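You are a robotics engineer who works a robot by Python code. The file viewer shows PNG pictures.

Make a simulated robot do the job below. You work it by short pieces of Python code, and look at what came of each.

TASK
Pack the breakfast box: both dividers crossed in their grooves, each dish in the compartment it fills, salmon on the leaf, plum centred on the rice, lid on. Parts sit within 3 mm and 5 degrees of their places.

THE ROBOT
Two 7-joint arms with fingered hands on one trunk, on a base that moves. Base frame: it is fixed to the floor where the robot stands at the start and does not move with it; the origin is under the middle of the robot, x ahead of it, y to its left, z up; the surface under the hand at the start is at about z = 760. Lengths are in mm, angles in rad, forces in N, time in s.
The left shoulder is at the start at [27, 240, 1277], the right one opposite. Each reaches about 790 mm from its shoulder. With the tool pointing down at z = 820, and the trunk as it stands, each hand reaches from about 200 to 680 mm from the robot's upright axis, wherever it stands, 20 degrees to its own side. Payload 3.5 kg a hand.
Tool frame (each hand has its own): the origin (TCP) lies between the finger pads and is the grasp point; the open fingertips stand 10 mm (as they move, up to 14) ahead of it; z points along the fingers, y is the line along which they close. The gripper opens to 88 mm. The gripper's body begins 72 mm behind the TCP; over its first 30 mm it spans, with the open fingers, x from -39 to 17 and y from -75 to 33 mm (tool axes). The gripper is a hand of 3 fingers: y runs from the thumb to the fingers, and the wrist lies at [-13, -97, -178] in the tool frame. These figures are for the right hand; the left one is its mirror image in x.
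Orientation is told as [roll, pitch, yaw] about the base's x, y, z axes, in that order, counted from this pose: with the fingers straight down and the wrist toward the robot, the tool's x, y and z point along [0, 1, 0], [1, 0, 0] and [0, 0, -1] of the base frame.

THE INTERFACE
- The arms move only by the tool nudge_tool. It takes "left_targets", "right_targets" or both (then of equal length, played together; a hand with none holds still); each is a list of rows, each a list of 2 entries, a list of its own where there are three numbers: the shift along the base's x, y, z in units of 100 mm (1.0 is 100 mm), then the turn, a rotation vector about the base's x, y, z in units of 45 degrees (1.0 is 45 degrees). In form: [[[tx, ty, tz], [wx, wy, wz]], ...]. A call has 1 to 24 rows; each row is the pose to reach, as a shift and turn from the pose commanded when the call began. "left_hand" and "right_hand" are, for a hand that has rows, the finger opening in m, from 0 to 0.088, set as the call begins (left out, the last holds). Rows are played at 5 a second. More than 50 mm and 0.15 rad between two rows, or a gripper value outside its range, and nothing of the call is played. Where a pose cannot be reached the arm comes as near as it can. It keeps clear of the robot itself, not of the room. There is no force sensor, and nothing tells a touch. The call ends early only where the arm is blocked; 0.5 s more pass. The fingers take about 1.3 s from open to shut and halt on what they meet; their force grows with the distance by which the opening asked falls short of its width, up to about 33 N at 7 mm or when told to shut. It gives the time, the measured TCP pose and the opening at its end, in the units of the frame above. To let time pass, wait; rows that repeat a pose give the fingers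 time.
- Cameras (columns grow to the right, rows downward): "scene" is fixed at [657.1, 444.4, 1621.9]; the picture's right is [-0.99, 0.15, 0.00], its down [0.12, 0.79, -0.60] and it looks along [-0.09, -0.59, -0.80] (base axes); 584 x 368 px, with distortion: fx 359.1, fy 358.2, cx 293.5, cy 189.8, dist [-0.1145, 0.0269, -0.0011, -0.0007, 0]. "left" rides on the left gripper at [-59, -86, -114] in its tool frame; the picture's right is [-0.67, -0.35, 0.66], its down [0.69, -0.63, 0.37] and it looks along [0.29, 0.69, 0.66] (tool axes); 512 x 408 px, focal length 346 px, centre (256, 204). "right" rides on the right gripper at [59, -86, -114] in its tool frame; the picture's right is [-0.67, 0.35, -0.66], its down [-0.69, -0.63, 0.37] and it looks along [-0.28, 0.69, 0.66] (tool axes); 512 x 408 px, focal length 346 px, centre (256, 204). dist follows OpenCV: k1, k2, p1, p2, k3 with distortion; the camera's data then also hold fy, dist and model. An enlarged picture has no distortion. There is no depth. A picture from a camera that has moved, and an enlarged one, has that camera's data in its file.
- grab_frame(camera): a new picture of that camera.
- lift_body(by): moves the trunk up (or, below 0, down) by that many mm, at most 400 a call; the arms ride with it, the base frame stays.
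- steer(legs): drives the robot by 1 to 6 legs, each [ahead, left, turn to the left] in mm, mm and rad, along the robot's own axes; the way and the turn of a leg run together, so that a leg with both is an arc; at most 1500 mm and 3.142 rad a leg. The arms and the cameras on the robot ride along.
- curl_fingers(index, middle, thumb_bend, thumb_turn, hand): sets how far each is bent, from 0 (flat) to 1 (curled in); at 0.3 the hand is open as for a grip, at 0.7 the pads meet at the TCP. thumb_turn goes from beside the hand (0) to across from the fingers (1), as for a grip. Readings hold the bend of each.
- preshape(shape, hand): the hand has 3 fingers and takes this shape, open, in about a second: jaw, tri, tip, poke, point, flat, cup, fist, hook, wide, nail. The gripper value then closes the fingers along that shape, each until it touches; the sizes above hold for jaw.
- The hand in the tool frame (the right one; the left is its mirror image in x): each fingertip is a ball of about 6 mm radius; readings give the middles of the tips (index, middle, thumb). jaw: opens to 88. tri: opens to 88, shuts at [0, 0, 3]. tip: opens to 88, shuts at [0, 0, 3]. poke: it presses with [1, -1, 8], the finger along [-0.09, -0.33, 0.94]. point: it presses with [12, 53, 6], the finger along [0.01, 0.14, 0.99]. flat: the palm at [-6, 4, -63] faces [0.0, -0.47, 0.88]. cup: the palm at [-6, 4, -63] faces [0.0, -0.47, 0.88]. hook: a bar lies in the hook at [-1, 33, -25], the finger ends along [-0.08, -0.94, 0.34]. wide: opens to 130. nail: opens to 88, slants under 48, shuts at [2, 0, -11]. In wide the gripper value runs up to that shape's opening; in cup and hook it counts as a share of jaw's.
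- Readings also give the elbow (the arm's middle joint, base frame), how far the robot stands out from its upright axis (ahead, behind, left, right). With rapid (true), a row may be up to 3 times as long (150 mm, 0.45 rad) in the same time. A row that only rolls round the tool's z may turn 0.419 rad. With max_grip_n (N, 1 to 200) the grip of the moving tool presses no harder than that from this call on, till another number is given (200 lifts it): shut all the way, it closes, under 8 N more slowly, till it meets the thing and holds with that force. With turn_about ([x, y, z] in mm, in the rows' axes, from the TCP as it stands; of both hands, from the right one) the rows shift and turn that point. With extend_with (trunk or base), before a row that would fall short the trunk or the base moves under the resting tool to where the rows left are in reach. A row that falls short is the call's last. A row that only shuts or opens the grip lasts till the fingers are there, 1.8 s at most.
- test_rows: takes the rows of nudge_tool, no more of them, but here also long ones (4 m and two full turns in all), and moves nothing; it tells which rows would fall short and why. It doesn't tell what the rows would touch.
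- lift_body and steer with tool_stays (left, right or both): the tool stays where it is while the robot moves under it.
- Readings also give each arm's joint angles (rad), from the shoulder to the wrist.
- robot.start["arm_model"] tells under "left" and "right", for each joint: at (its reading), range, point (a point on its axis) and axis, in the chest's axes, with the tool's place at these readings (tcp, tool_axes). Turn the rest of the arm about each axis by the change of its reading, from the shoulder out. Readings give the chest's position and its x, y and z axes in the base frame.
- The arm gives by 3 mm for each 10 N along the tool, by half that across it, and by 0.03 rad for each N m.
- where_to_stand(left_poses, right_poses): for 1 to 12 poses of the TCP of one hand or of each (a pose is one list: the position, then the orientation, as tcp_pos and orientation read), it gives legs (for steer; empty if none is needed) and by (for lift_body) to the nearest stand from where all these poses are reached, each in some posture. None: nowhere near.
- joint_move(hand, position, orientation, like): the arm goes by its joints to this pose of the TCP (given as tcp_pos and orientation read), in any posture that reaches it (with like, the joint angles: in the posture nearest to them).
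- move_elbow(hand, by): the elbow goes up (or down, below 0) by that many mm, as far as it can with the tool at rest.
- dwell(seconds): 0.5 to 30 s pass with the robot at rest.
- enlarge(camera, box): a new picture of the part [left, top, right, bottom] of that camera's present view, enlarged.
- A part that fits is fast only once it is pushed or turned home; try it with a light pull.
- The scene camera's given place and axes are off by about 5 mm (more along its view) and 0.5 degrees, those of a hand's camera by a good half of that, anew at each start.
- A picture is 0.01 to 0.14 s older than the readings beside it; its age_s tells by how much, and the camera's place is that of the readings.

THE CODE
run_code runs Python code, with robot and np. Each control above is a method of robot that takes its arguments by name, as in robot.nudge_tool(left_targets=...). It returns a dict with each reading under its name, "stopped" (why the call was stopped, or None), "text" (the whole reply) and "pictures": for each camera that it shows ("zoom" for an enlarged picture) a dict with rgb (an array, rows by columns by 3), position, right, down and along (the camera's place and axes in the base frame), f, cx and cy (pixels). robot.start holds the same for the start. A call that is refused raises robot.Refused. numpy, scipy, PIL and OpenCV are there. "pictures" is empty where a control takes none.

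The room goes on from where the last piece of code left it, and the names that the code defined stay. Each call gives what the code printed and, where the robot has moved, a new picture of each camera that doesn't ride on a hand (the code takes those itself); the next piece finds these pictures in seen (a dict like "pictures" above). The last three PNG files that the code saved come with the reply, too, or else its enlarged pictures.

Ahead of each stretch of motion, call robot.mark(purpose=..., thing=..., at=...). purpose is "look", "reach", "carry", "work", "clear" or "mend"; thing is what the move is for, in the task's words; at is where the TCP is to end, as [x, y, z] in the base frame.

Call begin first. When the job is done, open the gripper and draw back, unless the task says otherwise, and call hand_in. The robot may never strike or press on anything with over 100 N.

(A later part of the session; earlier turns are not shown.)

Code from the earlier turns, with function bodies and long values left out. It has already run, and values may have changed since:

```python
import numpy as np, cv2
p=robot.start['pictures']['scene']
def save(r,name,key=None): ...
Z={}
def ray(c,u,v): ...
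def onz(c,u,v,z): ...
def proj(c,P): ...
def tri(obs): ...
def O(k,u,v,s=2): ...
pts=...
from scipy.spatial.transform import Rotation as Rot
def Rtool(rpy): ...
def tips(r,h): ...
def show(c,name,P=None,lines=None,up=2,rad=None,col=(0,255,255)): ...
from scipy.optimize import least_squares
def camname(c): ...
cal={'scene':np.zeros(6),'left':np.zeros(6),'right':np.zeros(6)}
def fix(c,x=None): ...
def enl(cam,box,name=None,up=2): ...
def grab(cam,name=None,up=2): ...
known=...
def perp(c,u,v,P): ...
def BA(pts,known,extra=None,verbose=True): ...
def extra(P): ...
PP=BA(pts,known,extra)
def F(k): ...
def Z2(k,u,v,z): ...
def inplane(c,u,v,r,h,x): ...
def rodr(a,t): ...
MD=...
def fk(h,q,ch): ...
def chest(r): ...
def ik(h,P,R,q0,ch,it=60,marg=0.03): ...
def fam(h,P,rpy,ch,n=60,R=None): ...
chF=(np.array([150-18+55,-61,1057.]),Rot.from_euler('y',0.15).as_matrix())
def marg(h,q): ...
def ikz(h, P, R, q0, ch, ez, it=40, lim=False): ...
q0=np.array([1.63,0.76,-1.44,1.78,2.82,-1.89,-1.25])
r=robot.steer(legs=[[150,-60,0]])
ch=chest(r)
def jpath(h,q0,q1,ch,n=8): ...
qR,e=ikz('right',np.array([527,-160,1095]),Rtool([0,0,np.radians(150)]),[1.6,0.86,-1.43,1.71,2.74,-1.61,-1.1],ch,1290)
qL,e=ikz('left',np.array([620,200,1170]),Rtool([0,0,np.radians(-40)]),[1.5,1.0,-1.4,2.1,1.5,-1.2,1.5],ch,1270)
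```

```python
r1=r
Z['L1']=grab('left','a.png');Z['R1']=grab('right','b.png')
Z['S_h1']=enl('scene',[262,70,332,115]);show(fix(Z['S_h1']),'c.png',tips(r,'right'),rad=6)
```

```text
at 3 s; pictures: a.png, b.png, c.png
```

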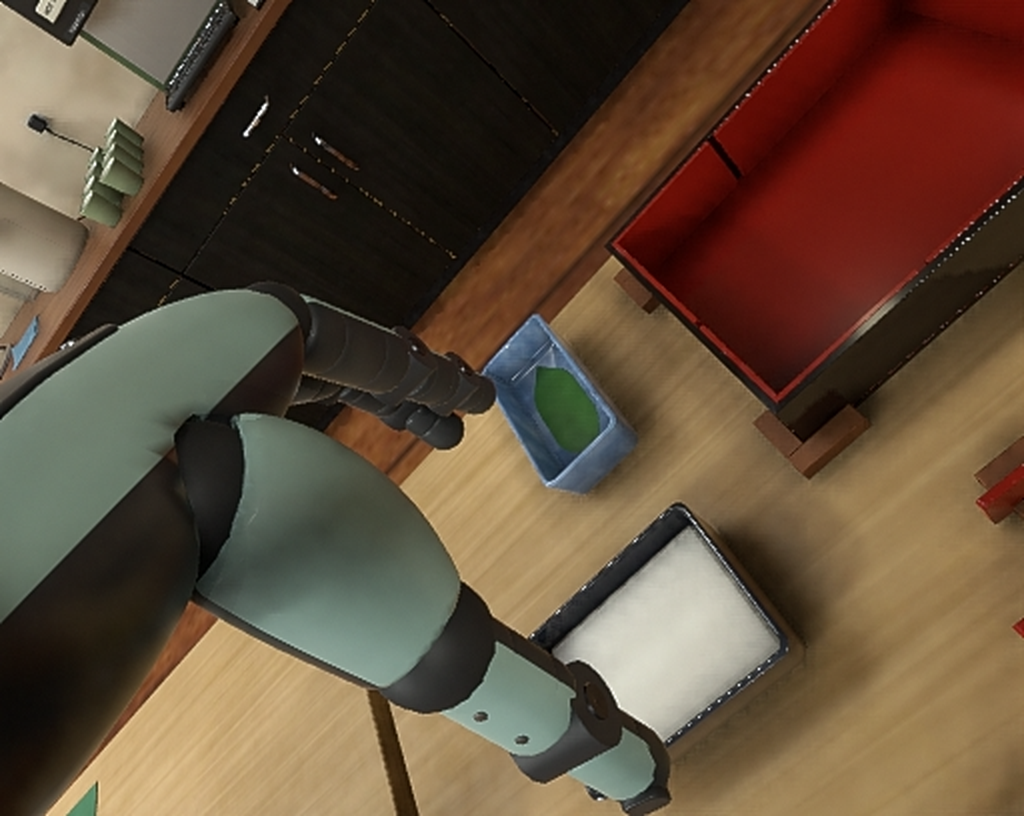

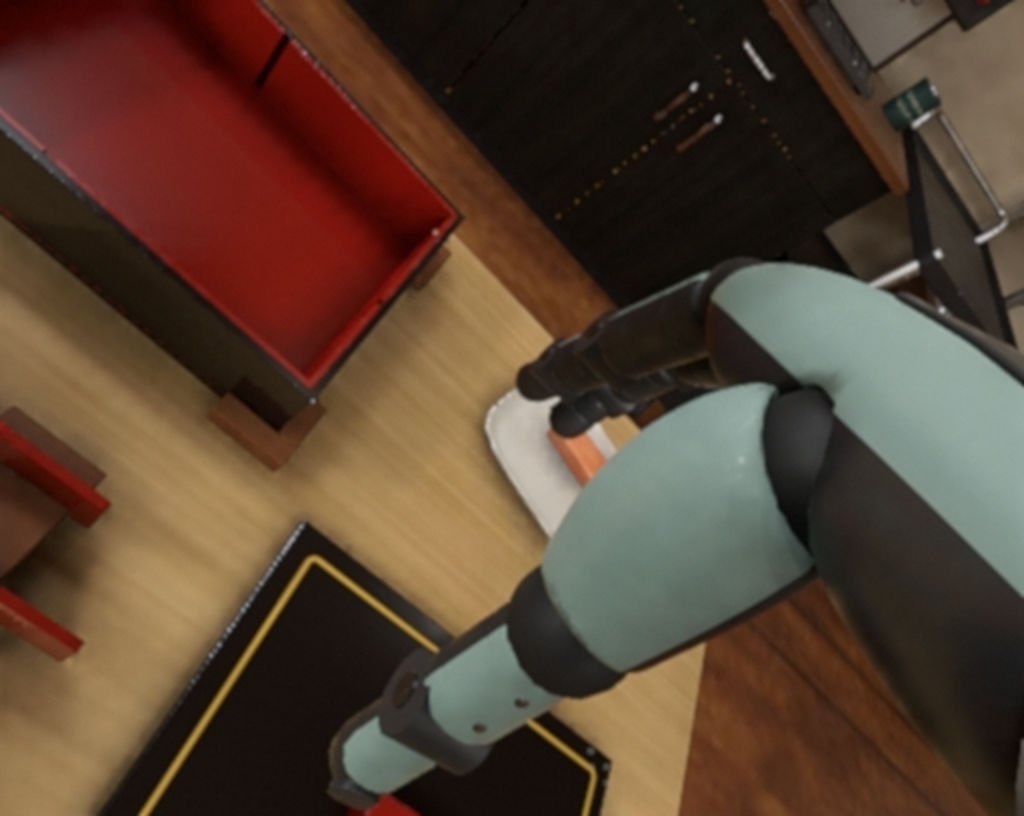

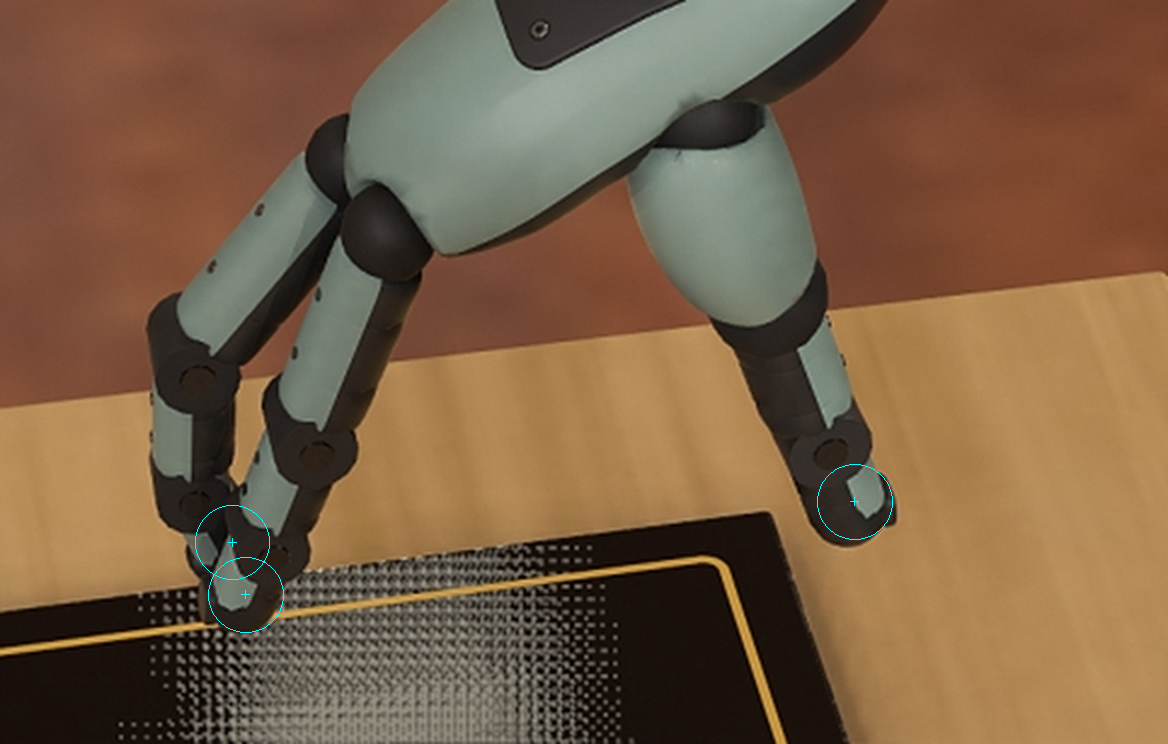

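```python
def brief(r,hs=('left','right')):
    print('t',r['time'],'stopped',r['stopped'],[l for l in r['text'].split('\n') if ': ' not in l[:32] or 'reach' in l or 'block' in l])
    for h in hs:
        print(h,r[h+'_tcp_pos'],np.degrees(r[h+'_orientation']).round(1),'open',r[h+'_opening'],'q',r[h+'_joint angles'],'elbow',r[h+'_elbow'],'tips',r[h+'_fingertips'])
    print('chest',r['chest position'],r['chest axes'][0],r['robot x, y, heading'])
robot.mark(purpose='reach',thing='leaf dish',at=[620,200,955])
r=robot.joint_move(hand='left',position=[620,200,1170],orientation=[0,0,float(np.radians(-40))],like=qL.tolist());brief(r,['left'])
robot.mark(purpose='reach',thing='long divider',at=[527,-136,790])
r=robot.joint_move(hand='right',position=[527,-160,1095],orientation=[0,0,float(np.radians(150))],like=qR.tolist());brief(r,['right'])
```

```text
t 5.2 stopped None []
left [622.6, 200.7, 1168.3] [ -0.2   0.4 -40. ] open 87.6 q [0.915, 1.318, -0.552, 1.913, 1.972, -1.443, 0.482] elbow [335.3, 440.5, 1268.1] tips [[-5.2, 48.5, 1.9], [9.1, 50.1, 3.2], [-0.1, -49.9, 1.3]]
chest [133.2, -59.7, 1273.4] [0.9994, 0.0005, -0.0338] [149.2, -59.4, -0.001]
t 7.9 stopped None []
right [526.3, -159.7, 1094.4] [0.000e+00 1.000e-01 1.498e+02] open 87.8 q [1.395, 0.866, -1.236, 1.681, 2.78, -1.838, -0.967] elbow [458.9, -442.2, 1279.8] tips [[4.9, 49.1, 3.0], [-8.1, 49.7, 2.9], [-0.2, -50.7, 1.1]]
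chest [134.2, -58.4, 1272.5] [0.9994, 0.0005, -0.0349] [149.3, -59.4, -0.001]
at 8 s; pictures: scene
```

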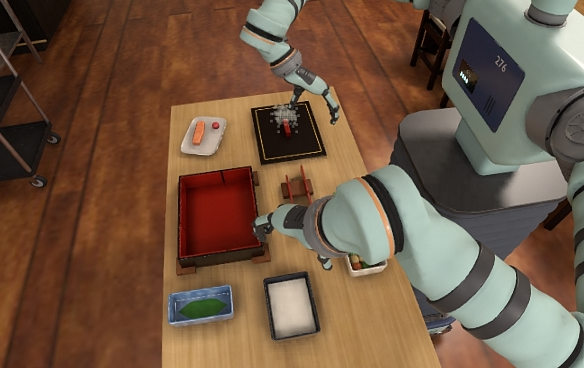

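```python
r2=r
Z['L2']=grab('left');Z['R2']=grab('right')
r=robot.lift_body(by=-215);brief(r);print(r['trunk travel left (down, up)'],r['stands out'])
r3=r
Z['L3']=grab('left','a.png');Z['R3']=grab('right','b.png')
```

```text
t 11.2 stopped None []
left [620.6, 200.7, 954.1] [  0.3  -0.1 -40.1] open 87.6 q [0.997, 1.726, -0.443, 2.194, 2.084, -1.197, 0.489] elbow [341.0, 464.9, 1102.9] tips [[-5.2, 48.5, 1.9], [9.1, 50.1, 3.2], [-0.1, -49.9, 1.3]]
right [525.1, -159.7, 881.0] [  0.    0.3 149.7] open 87.8 q [1.491, 1.009, -1.016, 2.021, 2.728, -1.82, -0.705] elbow [514.0, -467.7, 1030.3] tips [[4.9, 49.1, 3.0], [-8.1, 49.7, 2.9], [-0.2, -50.7, 1.1]]
chest [204.6, -59.0, 1046.2] [0.962, 0.0003, -0.2731] [149.2, -59.4, -0.001]
[-132.0, 323.0] [529.0, 265.0, 594.0, 470.0]
at 11 s; pictures: scene, a.png, b.png
```

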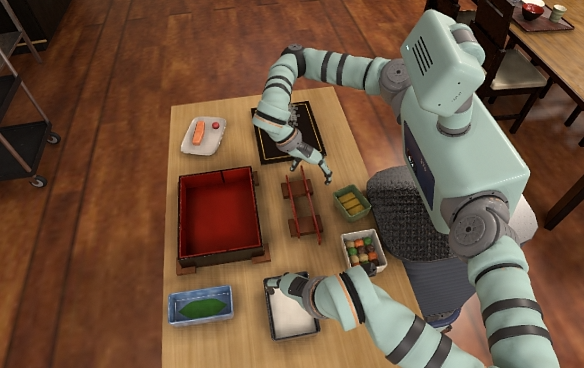

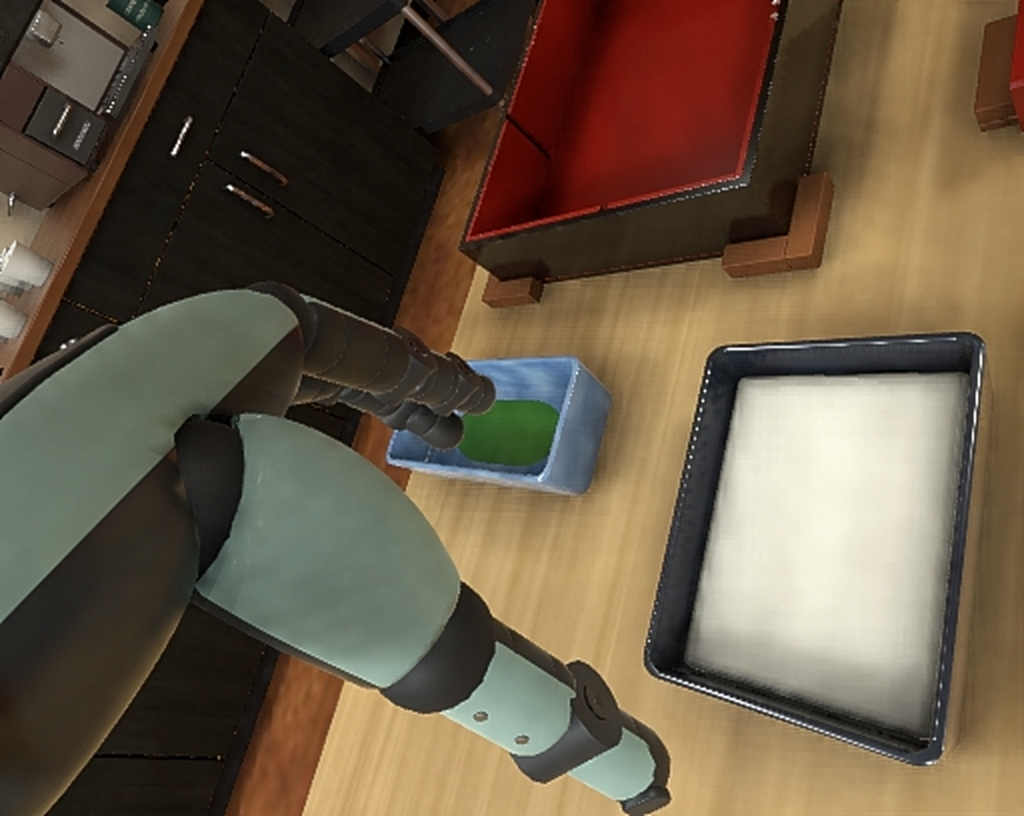

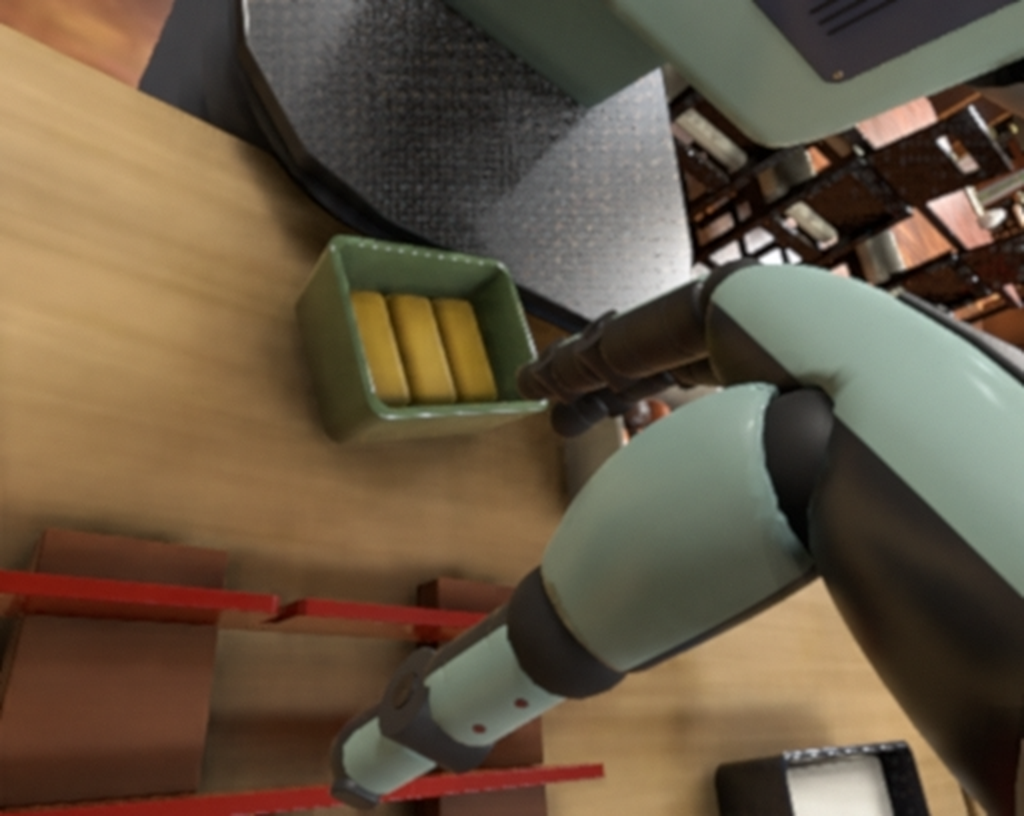

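```python
Z['S3']=enl('scene',[320,150,440,280],'a.png')
allP=np.array(list(PP.values()))
Z['L3b']=enl('left',[220,0,430,160]);show(F('L3b'),'b.png',allP)
show(F('R3'),'c.png',allP)
d=np.abs(seen['scene']['rgb'].astype(int)-p['rgb'].astype(int)).sum(2)
print(d[165:275,175:262].mean(),d[285:325,165:235].mean(),d[190:222,335:365].mean())
```

```text
21.318599791013582 11.166428571428572 58.063541666666666
at 11 s; pictures: a.png, b.png, c.png
```

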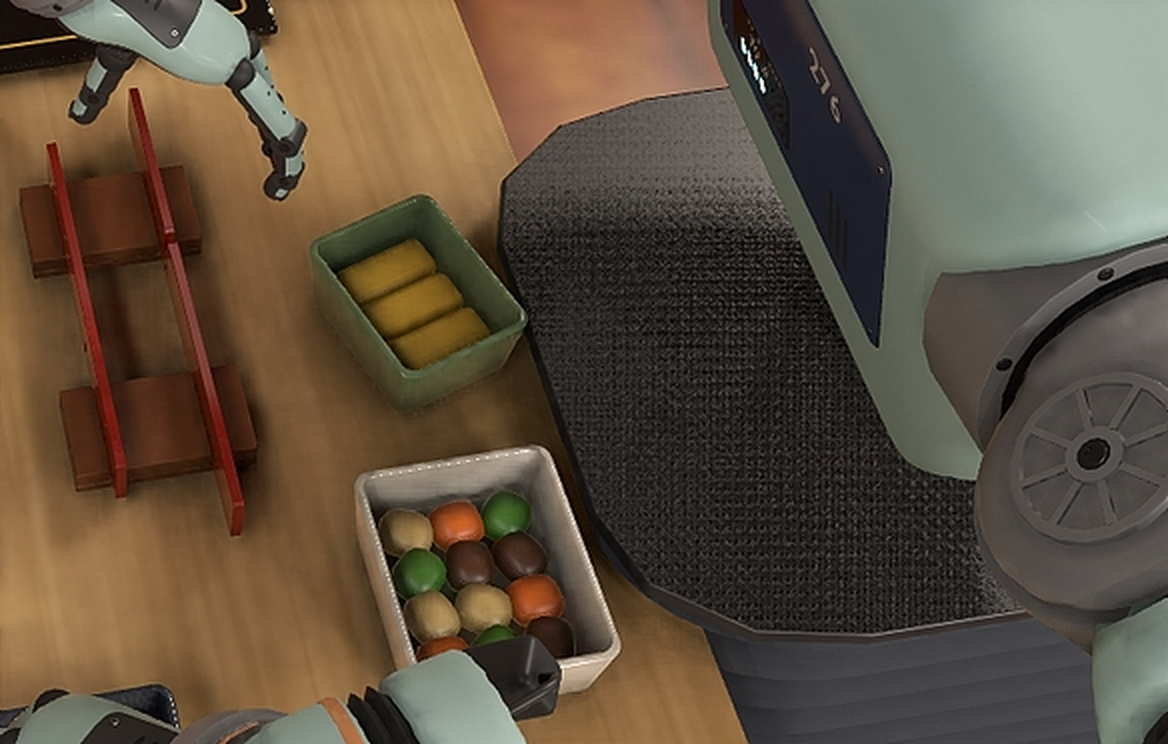

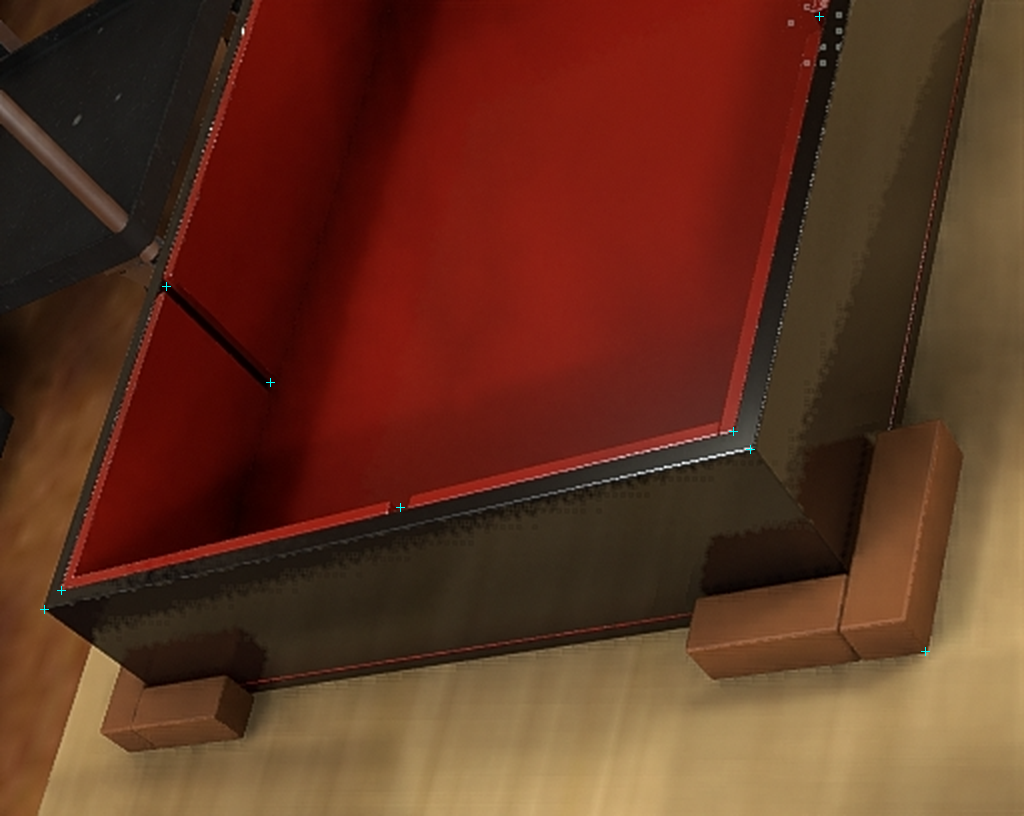

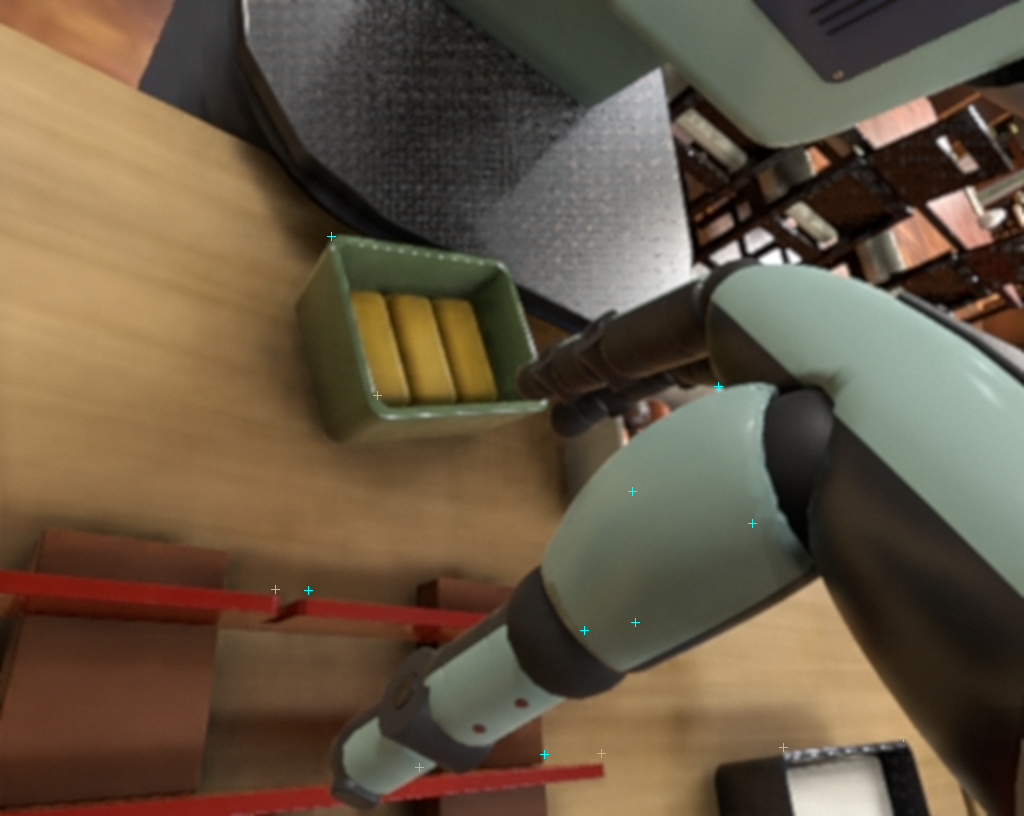

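```python
show(F('L2'),'a.png',allP);show(F('R2'),'b.png',allP)
Z['R3b']=enl('right',[0,255,310,408]);show(F('R3b'),'c.png',allP)
print('egg',[Z2('S3',*q,802) for q in [(317,245),(421,199),(521,319),(409,376)]])
print('veg',[Z2('S3',*q,802) for q in [(363,480),(543,451),(614,648)]])
```

```text
egg [array([ 455.9, -144.2,  802. ]), array([ 396.4, -164.7,  802. ]), array([366.5, -84.1, 802. ]), array([429.3, -60.2, 802. ])]
veg [array([464.7,  -7.5, 802. ]), array([377.4,  -9.6, 802. ]), array([375.2,  92.2, 802. ])]
at 11 s; pictures: a.png, b.png, c.png
```

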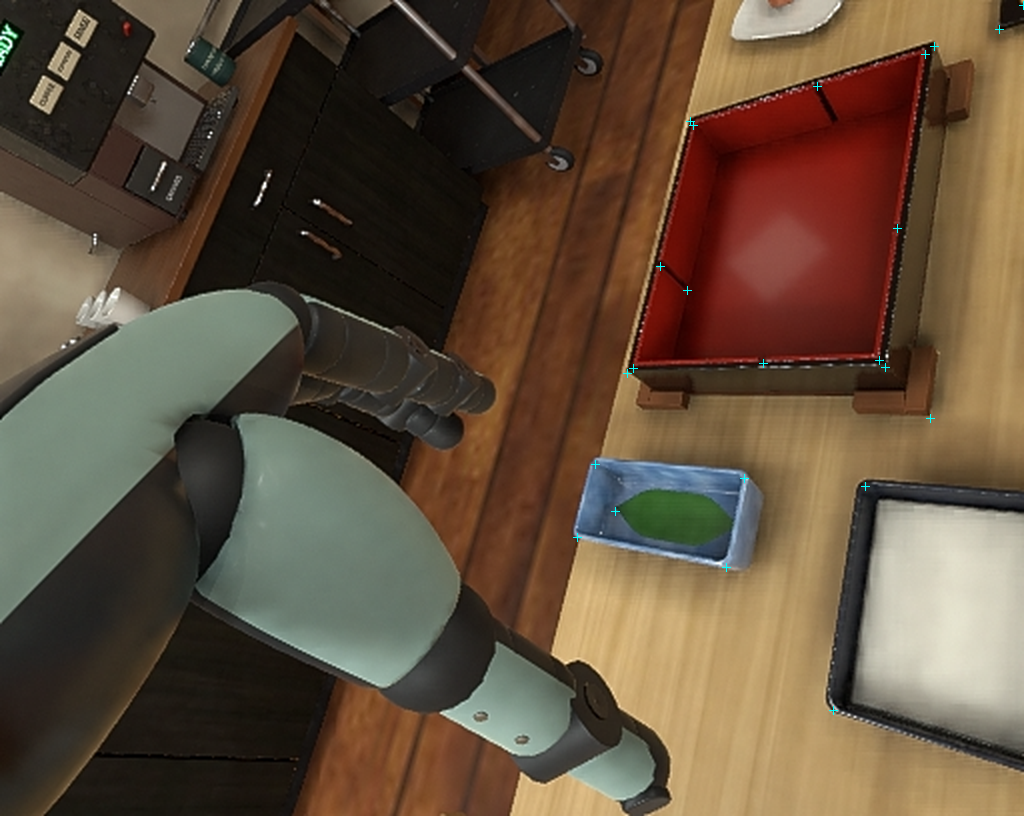

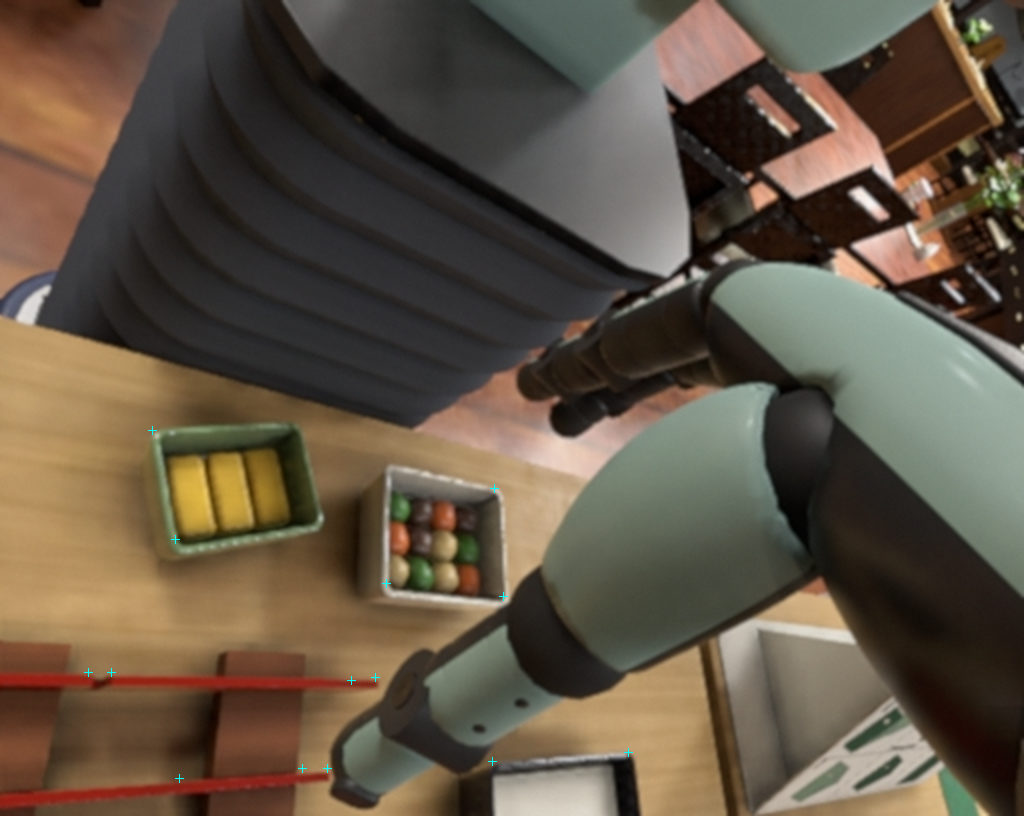

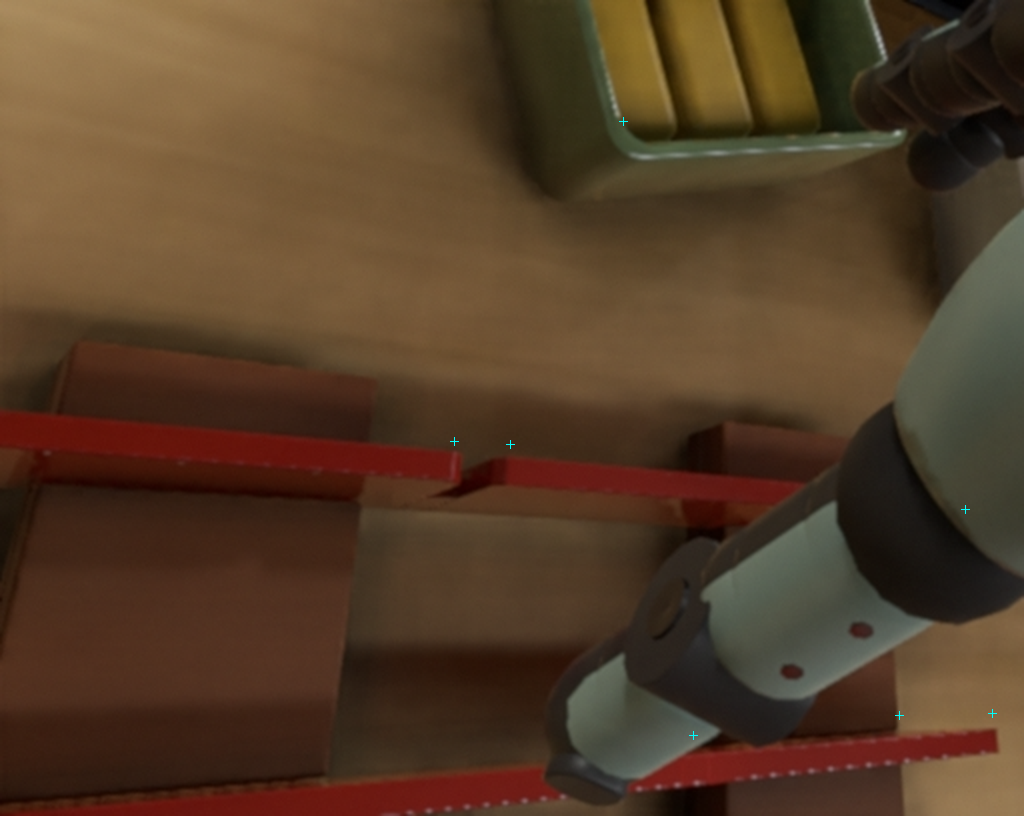

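```python
for k in Z:
    if Z[k]['name']!='scene' and k not in ('L1','R1','L2','R2','L3','R3','L3b','R3b'): Z[k]['old']=True
cal['drift']=np.zeros(3)
def driftT(x): 
    R=Rot.from_euler('z',x[2]/1000).as_matrix();c0=np.array([150.,0,0]);return R,c0-R@c0+np.array([x[0],x[1],0])
def fix(c,cs=None):
    cs=cs or cal;x=cs[c['name']]
    if '_A' not in c:
        A=np.array([c['right'],c['down'],c['along']],float).T;U,_,Vt=np.linalg.svd(A);c['_A']=U@Vt
    A=c['_A'];d=dict(c);pos=np.array(c['position'])+A@x[:3];B=A@Rot.from_rotvec(x[3:]/1000).as_matrix()
    if c.get('old'):
        R,t=driftT(cs['drift']);pos=R@pos+t;B=R@B
    d['position']=pos;d['right'],d['down'],d['along']=B.T
    return d
def add(k,**kw):
    for n,(u,v) in kw.items(): pts.setdefault(n,[]).append(O(k,u,v))
add('R3b',l_slotR=(456,465),l_slotL=(507,472),s_L=(995,741),egg_FR=(632,152))
add('R2',l_L=(376,684),s_L=(327,776))
add('L3b',out_FL=(47,608),red_FL=(64,589),out_NL=(750,450),red_NL=(735,431),g_L=(398,507),g_F=(169,286),br_NL=(928,654))
add('L2',out_NR=(935,42),red_NR=(927,52),red_FR=(695,123),out_NL=(886,365),red_NL=(881,359),red_FL=(636,366),g_R=(818,85),br_NL=(930,415),leaf_F=(617,510))
add('L1',red_FL=(615,246),out_FL=(607,247),red_NL=(779,403),g_F=(713,137),g_L=(700,328),br_NL=(809,478),leaf_F=(538,367))
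add('R1',red_NR=(312,389),red_FR=(456,218),out_FR=(464,217),g_F=(289,36),g_R=(380,303),g_N=(44,150),lid_FL=(305,522),gold_FL=(313,559),s_R=(106,505),l_R=(79,646))
known=[k if len(k)==4 else k+(True,) for k in known]
t1=tips(r1,'right');t3=tips(r3,'right')
known+=[(O('S_h1',241,592),t1[0],1.2,False),(O('S_h1',848,506),t1[2],1.2,False),(O('S3',283,182),t3[0],1.2,False),(O('S3',85,109),t3[2],1.2,False)]
def BA(pts,known,extra=None,verbose=True):
    keys=list(pts);names=['scene','left','right']
    P0=np.array([tri([(fix(c),u,v) for c,u,v in pts[k]])[0] for k in keys])
    def un(x): 
        cs={n:x[6*i:6*i+6] for i,n in enumerate(names)};cs['drift']=x[18:21];return cs
    def res(x):
        cs=un(x);P=dict(zip(keys,x[21:].reshape(-1,3)));cache={}
        def F(c):
            if id(c) not in cache: cache[id(c)]=fix(c,cs)
            return cache[id(c)]
        r=[cs['scene']/np.array([6,6,8,9,9,9]),cs['left']/np.array([2.5,2.5,3,5,5,5]),cs['right']/np.array([2.5,2.5,3,5,5,5]),cs['drift']/np.array([3,3,4])]
        for k in keys:
            for c,u,v in pts[k]: r.append(perp(F(c),u,v,P[k])/(1.5 if k[:3] in('ric','lf_','veg','egg') else 0.6))
        R,t=driftT(cs['drift'])
        for (c,u,v),Q,s,old in known: r.append(perp(F(c),u,v,R@Q+t if old else Q)/s)
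        if extra: r.append(np.array(extra(P)))
        return np.concatenate(r)
    s=least_squares(res,np.r_[cal['scene'],cal['left'],cal['right'],cal['drift'],P0.ravel()],loss='soft_l1',max_nfev=25)
    cal.update({k:v.copy() for k,v in un(s.x).items()})
    P=dict(zip(keys,s.x[21:].reshape(-1,3)))
    print({n:cal[n].round(1) for n in cal},s.cost)
    if verbose:
        for k in keys: print(k,P[k].round(1),[round(float(np.linalg.norm(perp(fix(c),u,v,P[k]))),1) for c,u,v in pts[k]])
        R,t=driftT(cal['drift'])
        for (c,u,v),Q,s_,old in known: print(c['name'],perp(fix(c),u,v,R@Q+t if old else Q).round(1))
    return P
PP=BA(pts,known,extra)
```

```text
{'scene': array([-0.1, -4. , 12.3,  9.3, -6.7,  1.6]), 'left': array([ 3.3, -3.4, -2.9, -3.9,  0.6,  2.9]), 'right': array([ 1.2,  1.5,  1.8,  0. , -3.2,  1. ]), 'drift': array([ 0.2, -0.6, -0.4])} 86.56064861896269
red_NL [677.3  -2.7 818.4] [0.3, 0.6, 0.7, 0.1, 0.4, 1.2]
red_FL [879.3   2.1 818.2] [0.7, 0.2, 0.2, 0.9, 2.0]
red_NR [ 684.2 -264.   818.3] [0.7, 0.9, 0.4, 1.0]
red_FR [ 885.7 -259.   818.2] [0.5, 0.4, 0.5, 1.9]
out_NL [673.    2.3 818.2] [0.5, 0.2, 0.3, 0.9]
out_FL [884.2   7.7 818.2] [0.3, 0.3, 0.2, 1.0]
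out_NR [ 678.9 -268.6  818.5] [0.2, 0.6, 1.7]
out_FR [ 891.3 -264.1  818.3] [0.2, 0.6, 1.1]
g_F [ 879.9 -100.8  818.1] [0.4, 0.3, 0.6, 0.7, 0.5, 1.1]
g_Fb [ 878.7 -101.5  769.8] [0.3, 1.4, 0.3]
g_L [760.2  -1.4 818.2] [0.4, 0.5, 0.7, 2.7]
g_R [ 766.3 -261.5  818.5] [0.3, 0.2, 0.6, 0.9]
g_N [ 681.5 -105.5  818.6] [0.3, 2.2, 2.5]
s_L [575.2 -36.5 798.1] [0.5, 0.4, 0.2, 1.5, 0.5]
s_R [ 580.  -234.1  798.8] [0.2, 0.5, 0.5]
l_L [524.6  -7.5 798.7] [0.1, 0.5, 0.4]
l_R [ 531.  -265.6  798.7] [0.4, 1.0, 0.7]
s_Lb [574.  -36.6 767.2] [0.5, 0.5]
l_Lb [523.2  -7.6 767.7] [0.4, 0.5]
br_NL [656.9  17.5 762. ] [0.3, 0.2, 0.6, 0.7, 1.9, 1.0]
s_slot [ 576.5 -117.8  799.1] [0.8, 0.2, 1.6]
l_slotL [ 529.3 -159.3  798.4] [1.6, 0.3, 0.5]
l_slotR [ 529.5 -169.4  798.9] [1.1, 0.8, 0.2]
lid_FL [ 648.8 -314.7  771.1] [0.3, 0.5, 0.4]
lid_NL [ 438.2 -322.1  771.5] [0.4, 0.4]
gold_FL [ 634.5 -331.   771.8] [0.2, 0.2, 0.1]
gold_NL [ 454.1 -339.1  771.3] [0.3, 0.2]
rice_FR [676.9  83.1 804.3] [0.5, 0.5]
rice_NR [574.6  81.3 805.8] [0.9, 0.9]
rice_NL [571.3 224.1 803.8] [0.6, 0.6]
rice_FL [673.3 226.8 802.5] [0.6, 0.6]
leaf_F [892.  124.3 773.9] [0.1, 0.2, 0.6, 0.4]
lf_FR [904.5  90.4 803.9] [0.5, 0.5]
lf_FL [903.6 157.9 802.4] [0.5, 0.5]
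lf_NR [761.4  87.2 805.2] [0.8, 0.9]
lf_NL [761.1 155.7 804.4] [1.0, 1.0]
veg_FR [466.1  -7.7 804.9] [0.2, 0.2]
veg_FL [463.2  95.3 804.8] [0.0, 0.0]
veg_NL [376.5  91.8 801.7] [0.0, 0.0]
egg_FR [ 459.7 -142.1  804. ] [1.3, 0.9, 2.8]
egg_NR [ 397.8 -165.5  803.5] [0.2, 0.3]
scene [ 1.6 -1.5]
scene [ 0.5 -0.8]
scene [1.  0.4]
scene [0.5 0.3]
left [0.8 2.3]
left [0.6 1.9]
left [-0.9  0.6]
right [0.2 2.1]
right [0.2 3.4]
right [2. 2.]
scene [0.7 0. ]
scene [ 1.5 -1. ]
scene [ 0.5 -7.6]
scene [-0.5  1.2]
at 11 s; pictures: none, as the robot has not moved
```

```python
known[-2]=(O('S3',283,182),t3[1],1.2,False)
ST={}
def skey(c): return (c['name'],)+tuple(np.round(np.array(c['position']),0))
def fix(c,cs=None,stn=None,nost=False):
    cs=cs or cal;x=cs[c['name']];stn=ST if stn is None else stn
    if '_A' not in c:
        A=np.array([c['right'],c['down'],c['along']],float).T;U,_,Vt=np.linalg.svd(A);c['_A']=U@Vt;c['_k']=skey(c)
    if '_k' not in c: c['_k']=skey(c)
    A=c['_A'];d=dict(c);pos=np.array(c['position'])+A@x[:3];B=A@Rot.from_rotvec(x[3:]/1000).as_matrix()
    if not nost:
        if c['_k'] in stn:
            s=stn[c['_k']];R=Rot.from_rotvec(s[3:]/1000).as_matrix();tc=pos+B[:,2]*150
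            pos=tc+R@(pos-tc)+s[:3];B=R@B
        if c.get('old'):
            R,t=driftT(cs['drift']);pos=R@pos+t;B=R@B
    d['position']=pos;d['right'],d['down'],d['along']=B.T
    return d
def BA(pts,known,extra=None,verbose=True):
    keys=list(pts);names=['scene','left','right']
    P0=np.array([tri([(fix(c),u,v) for c,u,v in pts[k]])[0] for k in keys])
    sk=sorted({c['_k'] for k in keys for c,u,v in pts[k] if c['name']!='scene'});n0=21+6*len(sk)
    def un(x): 
        cs={n:x[6*i:6*i+6] for i,n in enumerate(names)};cs['drift']=x[18:21];return cs,dict(zip(sk,x[21:n0].reshape(-1,6)))
    def res(x):
        cs,stn=un(x);P=dict(zip(keys,x[n0:].reshape(-1,3)));cache={}
        def F(c):
            if id(c) not in cache: cache[id(c)]=fix(c,cs,stn)
            return cache[id(c)]
        r=[cs['scene']/np.array([6,6,8,9,9,9]),cs['left']/np.array([2.5,2.5,3,5,5,5]),cs['right']/np.array([2.5,2.5,3,5,5,5]),cs['drift']/np.array([3,3,4])]
        r.append((x[21:n0].reshape(-1,6)/np.array([.8,.8,.8,2.5,2.5,2.5])).ravel())
        for k in keys:
            for c,u,v in pts[k]: r.append(perp(F(c),u,v,P[k])/(1.5 if k[:3] in('ric','lf_','veg','egg') else 0.5))
        R,t=driftT(cs['drift'])
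        for (c,u,v),Q,s,old in known:
            r.append(perp(F(c),u,v,R@Q+t if old else Q)/s if c['name']=='scene' else perp(fix(c,cs,stn,True),u,v,Q)/s)
        if extra: r.append(np.array(extra(P)))
        return np.concatenate(r)
    s=least_squares(res,np.r_[cal['scene'],cal['left'],cal['right'],cal['drift'],np.ravel([ST.get(k,np.zeros(6)) for k in sk]),P0.ravel()],loss='soft_l1',max_nfev=20)
    cs,stn=un(s.x);cal.update({k:v.copy() for k,v in cs.items()});ST.update(stn)
    P=dict(zip(keys,s.x[n0:].reshape(-1,3)))
    print({n:cal[n].round(1) for n in cal},s.cost)
    for k in sk: print(k[0],[int(a) for a in k[1:]],ST[k].round(1))
    if verbose:
        for k in keys: print(k,P[k].round(1),[round(float(np.linalg.norm(perp(fix(c),u,v,P[k]))),1) for c,u,v in pts[k]])
        R,t=driftT(cal['drift'])
        for (c,u,v),Q,s_,old in known: print(c['name'],(perp(fix(c),u,v,R@Q+t if old else Q) if c['name']=='scene' else perp(fix(c,nost=True),u,v,Q)).round(1))
    return P
import time;t0=time.time()
PP=BA(pts,known,extra);print(time.time()-t0)
```

```text
{'scene': array([-2.7, -5.3,  8.4,  7.1, -4.5,  3.7]), 'left': array([ 3.4, -0.5, -1.9,  1.2,  0. ,  0.6]), 'right': array([ 0.6,  2.9,  1. ,  1. , -0.5,  3.3]), 'drift': array([ 0.6,  0.2, -1. ])} 75.88203877150568
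left [304, 52, 1182] [-0.   0.  -0.1 -0.5  0.8 -0.4]
left [455, -7, 1182] [ 0.4 -0.6  0.6 -1.3 -1.4  0.2]
left [515, 210, 1069] [ 0.2  0.  -0.1 -0.5 -0.6  1.3]
left [518, 211, 1284] [-0.1  0.7  0.2  3.2 -1.  -1.1]
right [308, -176, 1130] [-0.9 -0.1  0.1  1.3  1.   0.7]
right [460, -238, 1130] [ 0.3  0.8 -0.4 -1.2 -0.7 -3.2]
right [572, -253, 997] [-2.  -0.   0.3  0.3  0.6  1.2]
right [572, -251, 1210] [-0.2 -0.2 -0.1 -0.7  0.7  0.3]
red_NL [678.6  -2.1 817.2] [0.1, 0.6, 0.4, 0.2, 0.4, 0.3]
red_FL [881.6   2.2 817.1] [0.8, 0.3, 0.2, 0.8, 0.9]
red_NR [ 684.8 -264.4  817. ] [0.5, 0.8, 0.9, 1.2]
red_FR [ 887.4 -260.1  817. ] [0.4, 0.4, 0.1, 1.7]
out_NL [674.3   3.  817.1] [0.3, 0.2, 0.1, 0.3]
out_FL [887.    7.6 817.2] [0.1, 0.3, 0.1, 0.3]
out_NR [ 679.4 -269.2  817.3] [0.1, 0.5, 1.0]
out_FR [ 893.1 -265.3  817.2] [0.0, 0.5, 0.5]
g_F [ 882.4 -101.1  817.3] [0.7, 0.3, 0.6, 0.4, 1.6, 1.3]
g_Fb [ 880.7 -101.6  769. ] [0.3, 1.0, 0.2]
g_L [762.1  -1.2 817.1] [0.4, 0.4, 0.6, 1.9]
g_R [ 767.4 -262.2  817.3] [0.4, 0.3, 0.3, 0.5]
g_N [ 682.7 -105.5  817.5] [0.2, 2.0, 2.3]
s_L [575.7 -35.8 796.9] [0.3, 0.5, 0.3, 0.3, 0.0]
s_R [ 580.2 -234.3  797.3] [0.1, 0.3, 0.4]
l_L [525.1  -6.8 797.3] [0.1, 0.2, 0.1]
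l_R [ 530.9 -265.7  797.3] [0.3, 0.5, 0.5]
s_Lb [574.9 -35.8 766.1] [0.4, 0.5]
l_Lb [523.9  -6.7 766.5] [0.3, 0.4]
br_NL [658.5  17.9 760.8] [0.5, 0.2, 0.1, 0.6, 1.1, 0.6]
s_slot [ 577.2 -117.6  797.7] [0.7, 0.1, 2.1]
l_slotL [ 528.6 -159.   797.2] [0.7, 0.6, 0.2]
l_slotR [ 528.8 -169.1  797.7] [0.3, 1.1, 0.2]
lid_FL [ 649.4 -315.6  769.1] [0.2, 0.4, 0.2]
lid_NL [ 437.4 -322.8  769.3] [0.4, 0.5]
gold_FL [ 634.8 -331.9  769.9] [0.3, 0.2, 0.2]
gold_NL [ 453.4 -339.9  769.1] [0.3, 0.2]
rice_FR [678.6  83.8 802.8] [0.6, 0.6]
rice_NR [575.8  82.3 804.3] [0.9, 0.9]
rice_NL [572.9 225.4 801.6] [0.8, 0.8]
rice_FL [675.5 227.9 800.3] [0.6, 0.6]
leaf_F [895.1 124.6 772.4] [0.1, 0.2, 0.4, 0.4]
lf_FR [907.4  90.6 802.8] [0.5, 0.6]
lf_FL [906.8 158.3 800.9] [0.6, 0.6]
lf_NR [763.6  87.7 803.8] [0.8, 0.8]
lf_NL [763.6 156.5 802.6] [0.9, 1.0]
veg_FR [466.5  -6.5 804.1] [0.2, 0.2]
veg_FL [463.9  96.6 803.4] [0.2, 0.2]
veg_NL [376.9  93.3 800.6] [0.3, 0.3]
egg_FR [ 459.1 -141.6  802.8] [0.8, 1.2, 2.0]
egg_NR [ 397.1 -165.2  801.5] [0.0, 0.1]
scene [ 0.9 -1.3]
scene [ 0.2 -0.5]
scene [0.4 0.1]
scene [ 0.4 -0. ]
left [0.7 0.4]
left [0.4 0. ]
left [-0.7 -0.6]
right [0.3 0.7]
right [0.3 2.1]
right [2.4 0.7]
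scene [1.1 0.2]
scene [ 1.4 -1. ]
scene [-2.8  1.1]
scene [-0.1  0.6]
9.388540744781494
at 11 s; pictures: none, as the robot has not moved
```

```python
from scipy.interpolate import PchipInterpolator
def RY(yaw,tx=0,ty=0): return Rot.from_rotvec(np.radians([tx,ty,0])).as_matrix()@Rtool([0,0,np.radians(yaw)])
cmd={'right':(np.array([526.5,-160,880.]),RY(150)),'left':(np.array([620,200,955.]),RY(-40))}
def path(h,wps,v=40,w=0.12,n=None,ease=True):
    # smooth path through waypoints (P,R); rows of at most v mm and w rad
    Ps=[cmd[h][0]]+[np.array(a[0],float) for a in wps];Rs=[cmd[h][1]]+[a[1] for a in wps]
    rv=[np.zeros(3)]
    for R in Rs[1:]:
        a=Rot.from_matrix(R@Rs[0].T).as_rotvec();t=np.linalg.norm(a)
        if t>1e-6:
            b=a*(t-2*np.pi)/t
            if np.linalg.norm(b-rv[-1])<np.linalg.norm(a-rv[-1]): a=b
        rv.append(a)
    sp=[a[2] if len(a)>2 else v for a in wps]
    T=[0]
    for i in range(len(wps)): T.append(T[-1]+max(np.linalg.norm(Ps[i+1]-Ps[i])/sp[i],np.linalg.norm(rv[i+1]-rv[i])/w,0.5))
    f=PchipInterpolator(T,np.c_[np.array(Ps)-Ps[0],np.array(rv)])
    m=n or int(np.ceil(T[-1]))
    while True:
        X=f(np.linspace(0,T[-1],m+1))
        if n or (np.linalg.norm(np.diff(X[:,:3],axis=0),axis=1).max()<49 and np.linalg.norm(np.diff(X[:,3:],axis=0),axis=1).max()<0.147): break
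        m+=1
    return X[1:]
def torows(X): return [[(x[:3]/100).tolist(),(x[3:]/(np.pi/4)).tolist()] for x in X]
def play(XS,op=None,grip=None,test=True,quiet=False):
    global r
    n=max(len(X) for X in XS.values())
    XS={h:np.vstack([X]+[X[-1:]]*(n-len(X))) for h,X in XS.items()}
    k=int(np.ceil(n/24));cuts=np.linspace(0,n,k+1).round().astype(int);base={h:cmd[h] for h in XS}
    for a,b in zip(cuts[:-1],cuts[1:]):
        kw={}
        for h,X in XS.items():
            Y=np.array([np.r_[base[h][0]+x[:3]-cmd[h][0],Rot.from_matrix(Rot.from_rotvec(x[3:]).as_matrix()@base[h][1]@cmd[h][1].T).as_rotvec()] for x in X[a:b]]) if a else X[a:b]
            kw[h+'_targets']=torows(Y)
        if test:
            t=robot.test_rows(**kw)['text']
            if 'every row is in reach' not in t: print('NOT PLAYED',a,t);return None
        if a==0:
            for h,o in (op or {}).items(): kw[h+'_hand']=o/1000
            if grip: kw['max_grip_n']=grip
        r=robot.nudge_tool(**kw)
        for h,X in XS.items(): cmd[h]=(base[h][0]+X[b-1][:3],Rot.from_rotvec(X[b-1][3:]).as_matrix()@base[h][1])
        if r['stopped'] or 'out of reach' in r['text'] or 'blocked' in r['text']: print(r['text']);break
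    if not quiet:
        brief(r,list(XS))
        for h in XS: print(h,'cmd',cmd[h][0].round(1),'err',(np.array(r[h+'_tcp_pos'])-cmd[h][0]).round(1),np.degrees(Rot.from_matrix(Rtool(r[h+'_orientation'])@cmd[h][1].T).as_rotvec()).round(2))
    return r
def go(h,wps,op=None,grip=None,test=True,quiet=False,**kw): return play({h:path(h,wps,**kw)},{h:op} if op is not None else None,grip,test,quiet)
def hand(h,op,grip=None): return play({h:np.zeros((1,6))},{h:op},grip,False)
np.set_printoptions(suppress=True)
robot.mark(purpose='reach',thing='long divider',at=[528,-136,791])
go('right',[([528,-138,835],RY(174),15),([528,-136.2,812],RY(181.3),12),([528,-136.2,791],RY(181.3),8)],op=26)
r4=r
Z['R4']=grab('right','a.png');Z['S4']=enl('scene',[272,160,342,215]);show(F('S4'),'b.png',tips(r,'right'),rad=6)
```

```text
t 13.4 stopped None ["right joints allow a turn about the tool's z of: [2.269, -2.793]"]
right [526.5, -136.6, 790.4] [  -0.1   -0.2 -178.8] open 26.2 q [1.436, 0.726, -1.173, 1.833, 2.686, -2.114, -1.011] elbow [538.4, -397.1, 974.5] tips [[5.4, 19.6, 2.4], [-9.1, 18.9, 4.2], [0.0, -20.4, 2.1]]
chest [206.9, -59.9, 1046.8] [0.9617, 0.0003, -0.2739] [149.3, -59.4, -0.001]
right cmd [ 528.  -136.2  791. ] err [-1.5 -0.4 -0.6] [ 0.05  0.17 -0.06]
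at 13 s; pictures: scene, a.png, b.png
```

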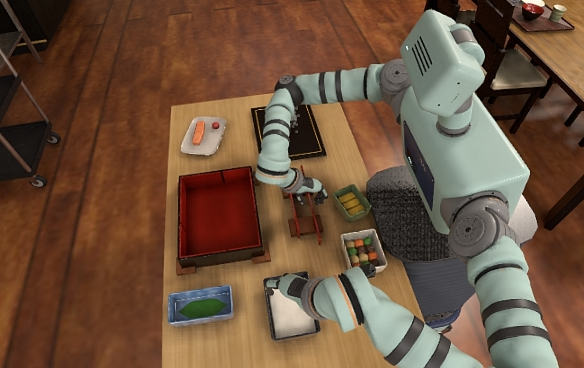

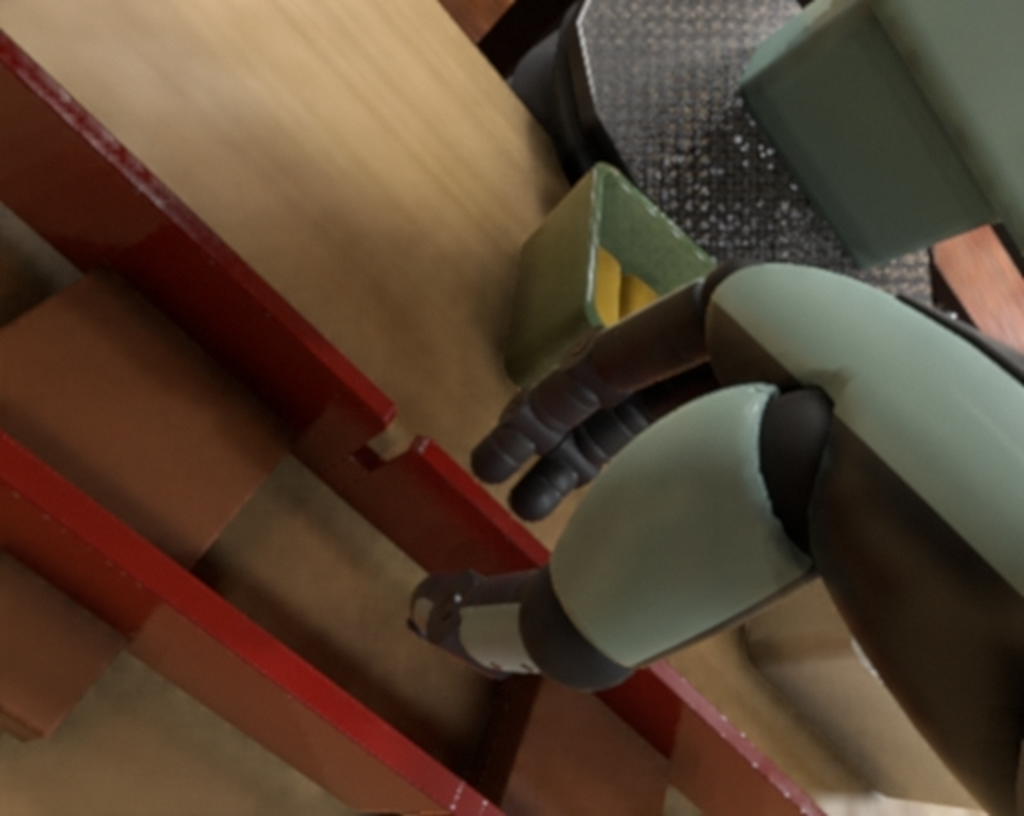

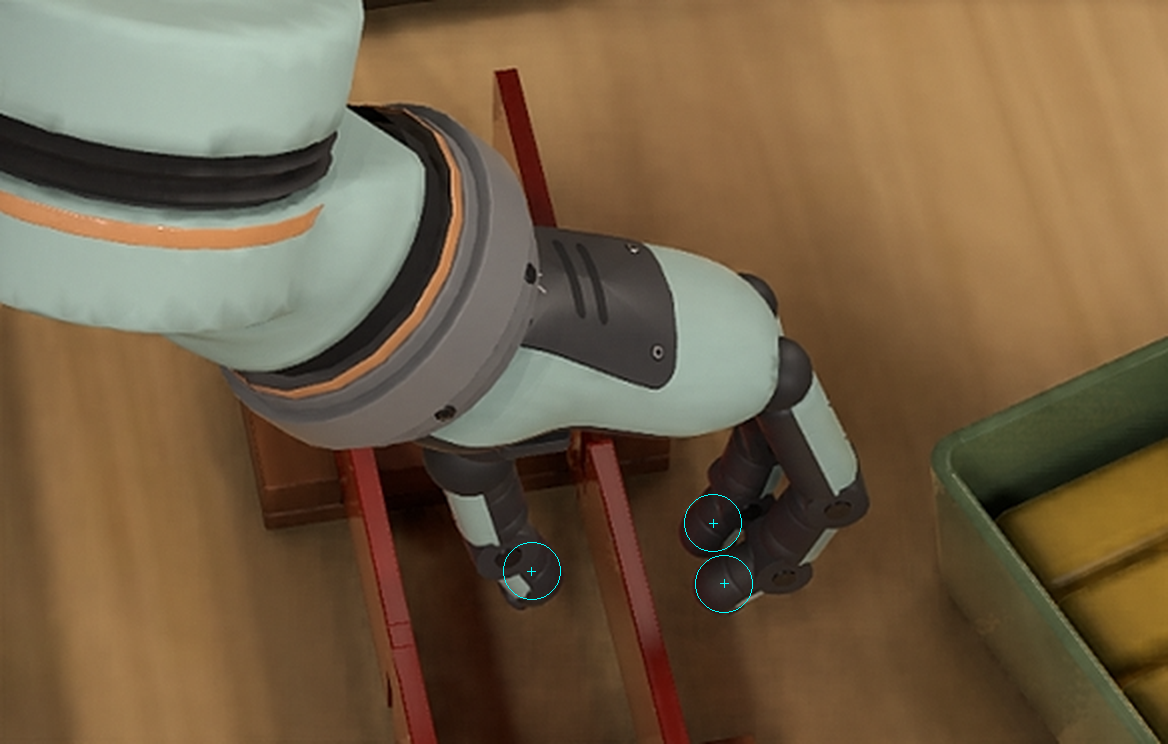

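```python
hand('right',0)
r5=r
Z['R5']=grab('right','a.png');Z['S5']=enl('scene',[272,160,342,250]);show(F('S5'),'b.png',tips(r,'right'),rad=6)
```

```text
t 15.3 stopped None ["right joints allow a turn about the tool's z of: [2.269, -2.793]"]
right [526.0, -136.7, 790.4] [  -0.1   -0.2 -178.8] open 0.0 q [1.436, 0.724, -1.173, 1.834, 2.686, -2.112, -1.011] elbow [538.4, -397.1, 974.5] tips [[5.2, 4.9, 2.5], [-8.8, 5.3, 3.7], [1.2, -5.9, 1.8]]
chest [206.7, -60.0, 1046.8] [0.9618, 0.0003, -0.2737] [149.2, -59.4, -0.001]
right cmd [ 528.  -136.2  791. ] err [-2.  -0.5 -0.6] [ 0.05  0.17 -0.06]
at 15 s; pictures: scene, a.png, b.png
```

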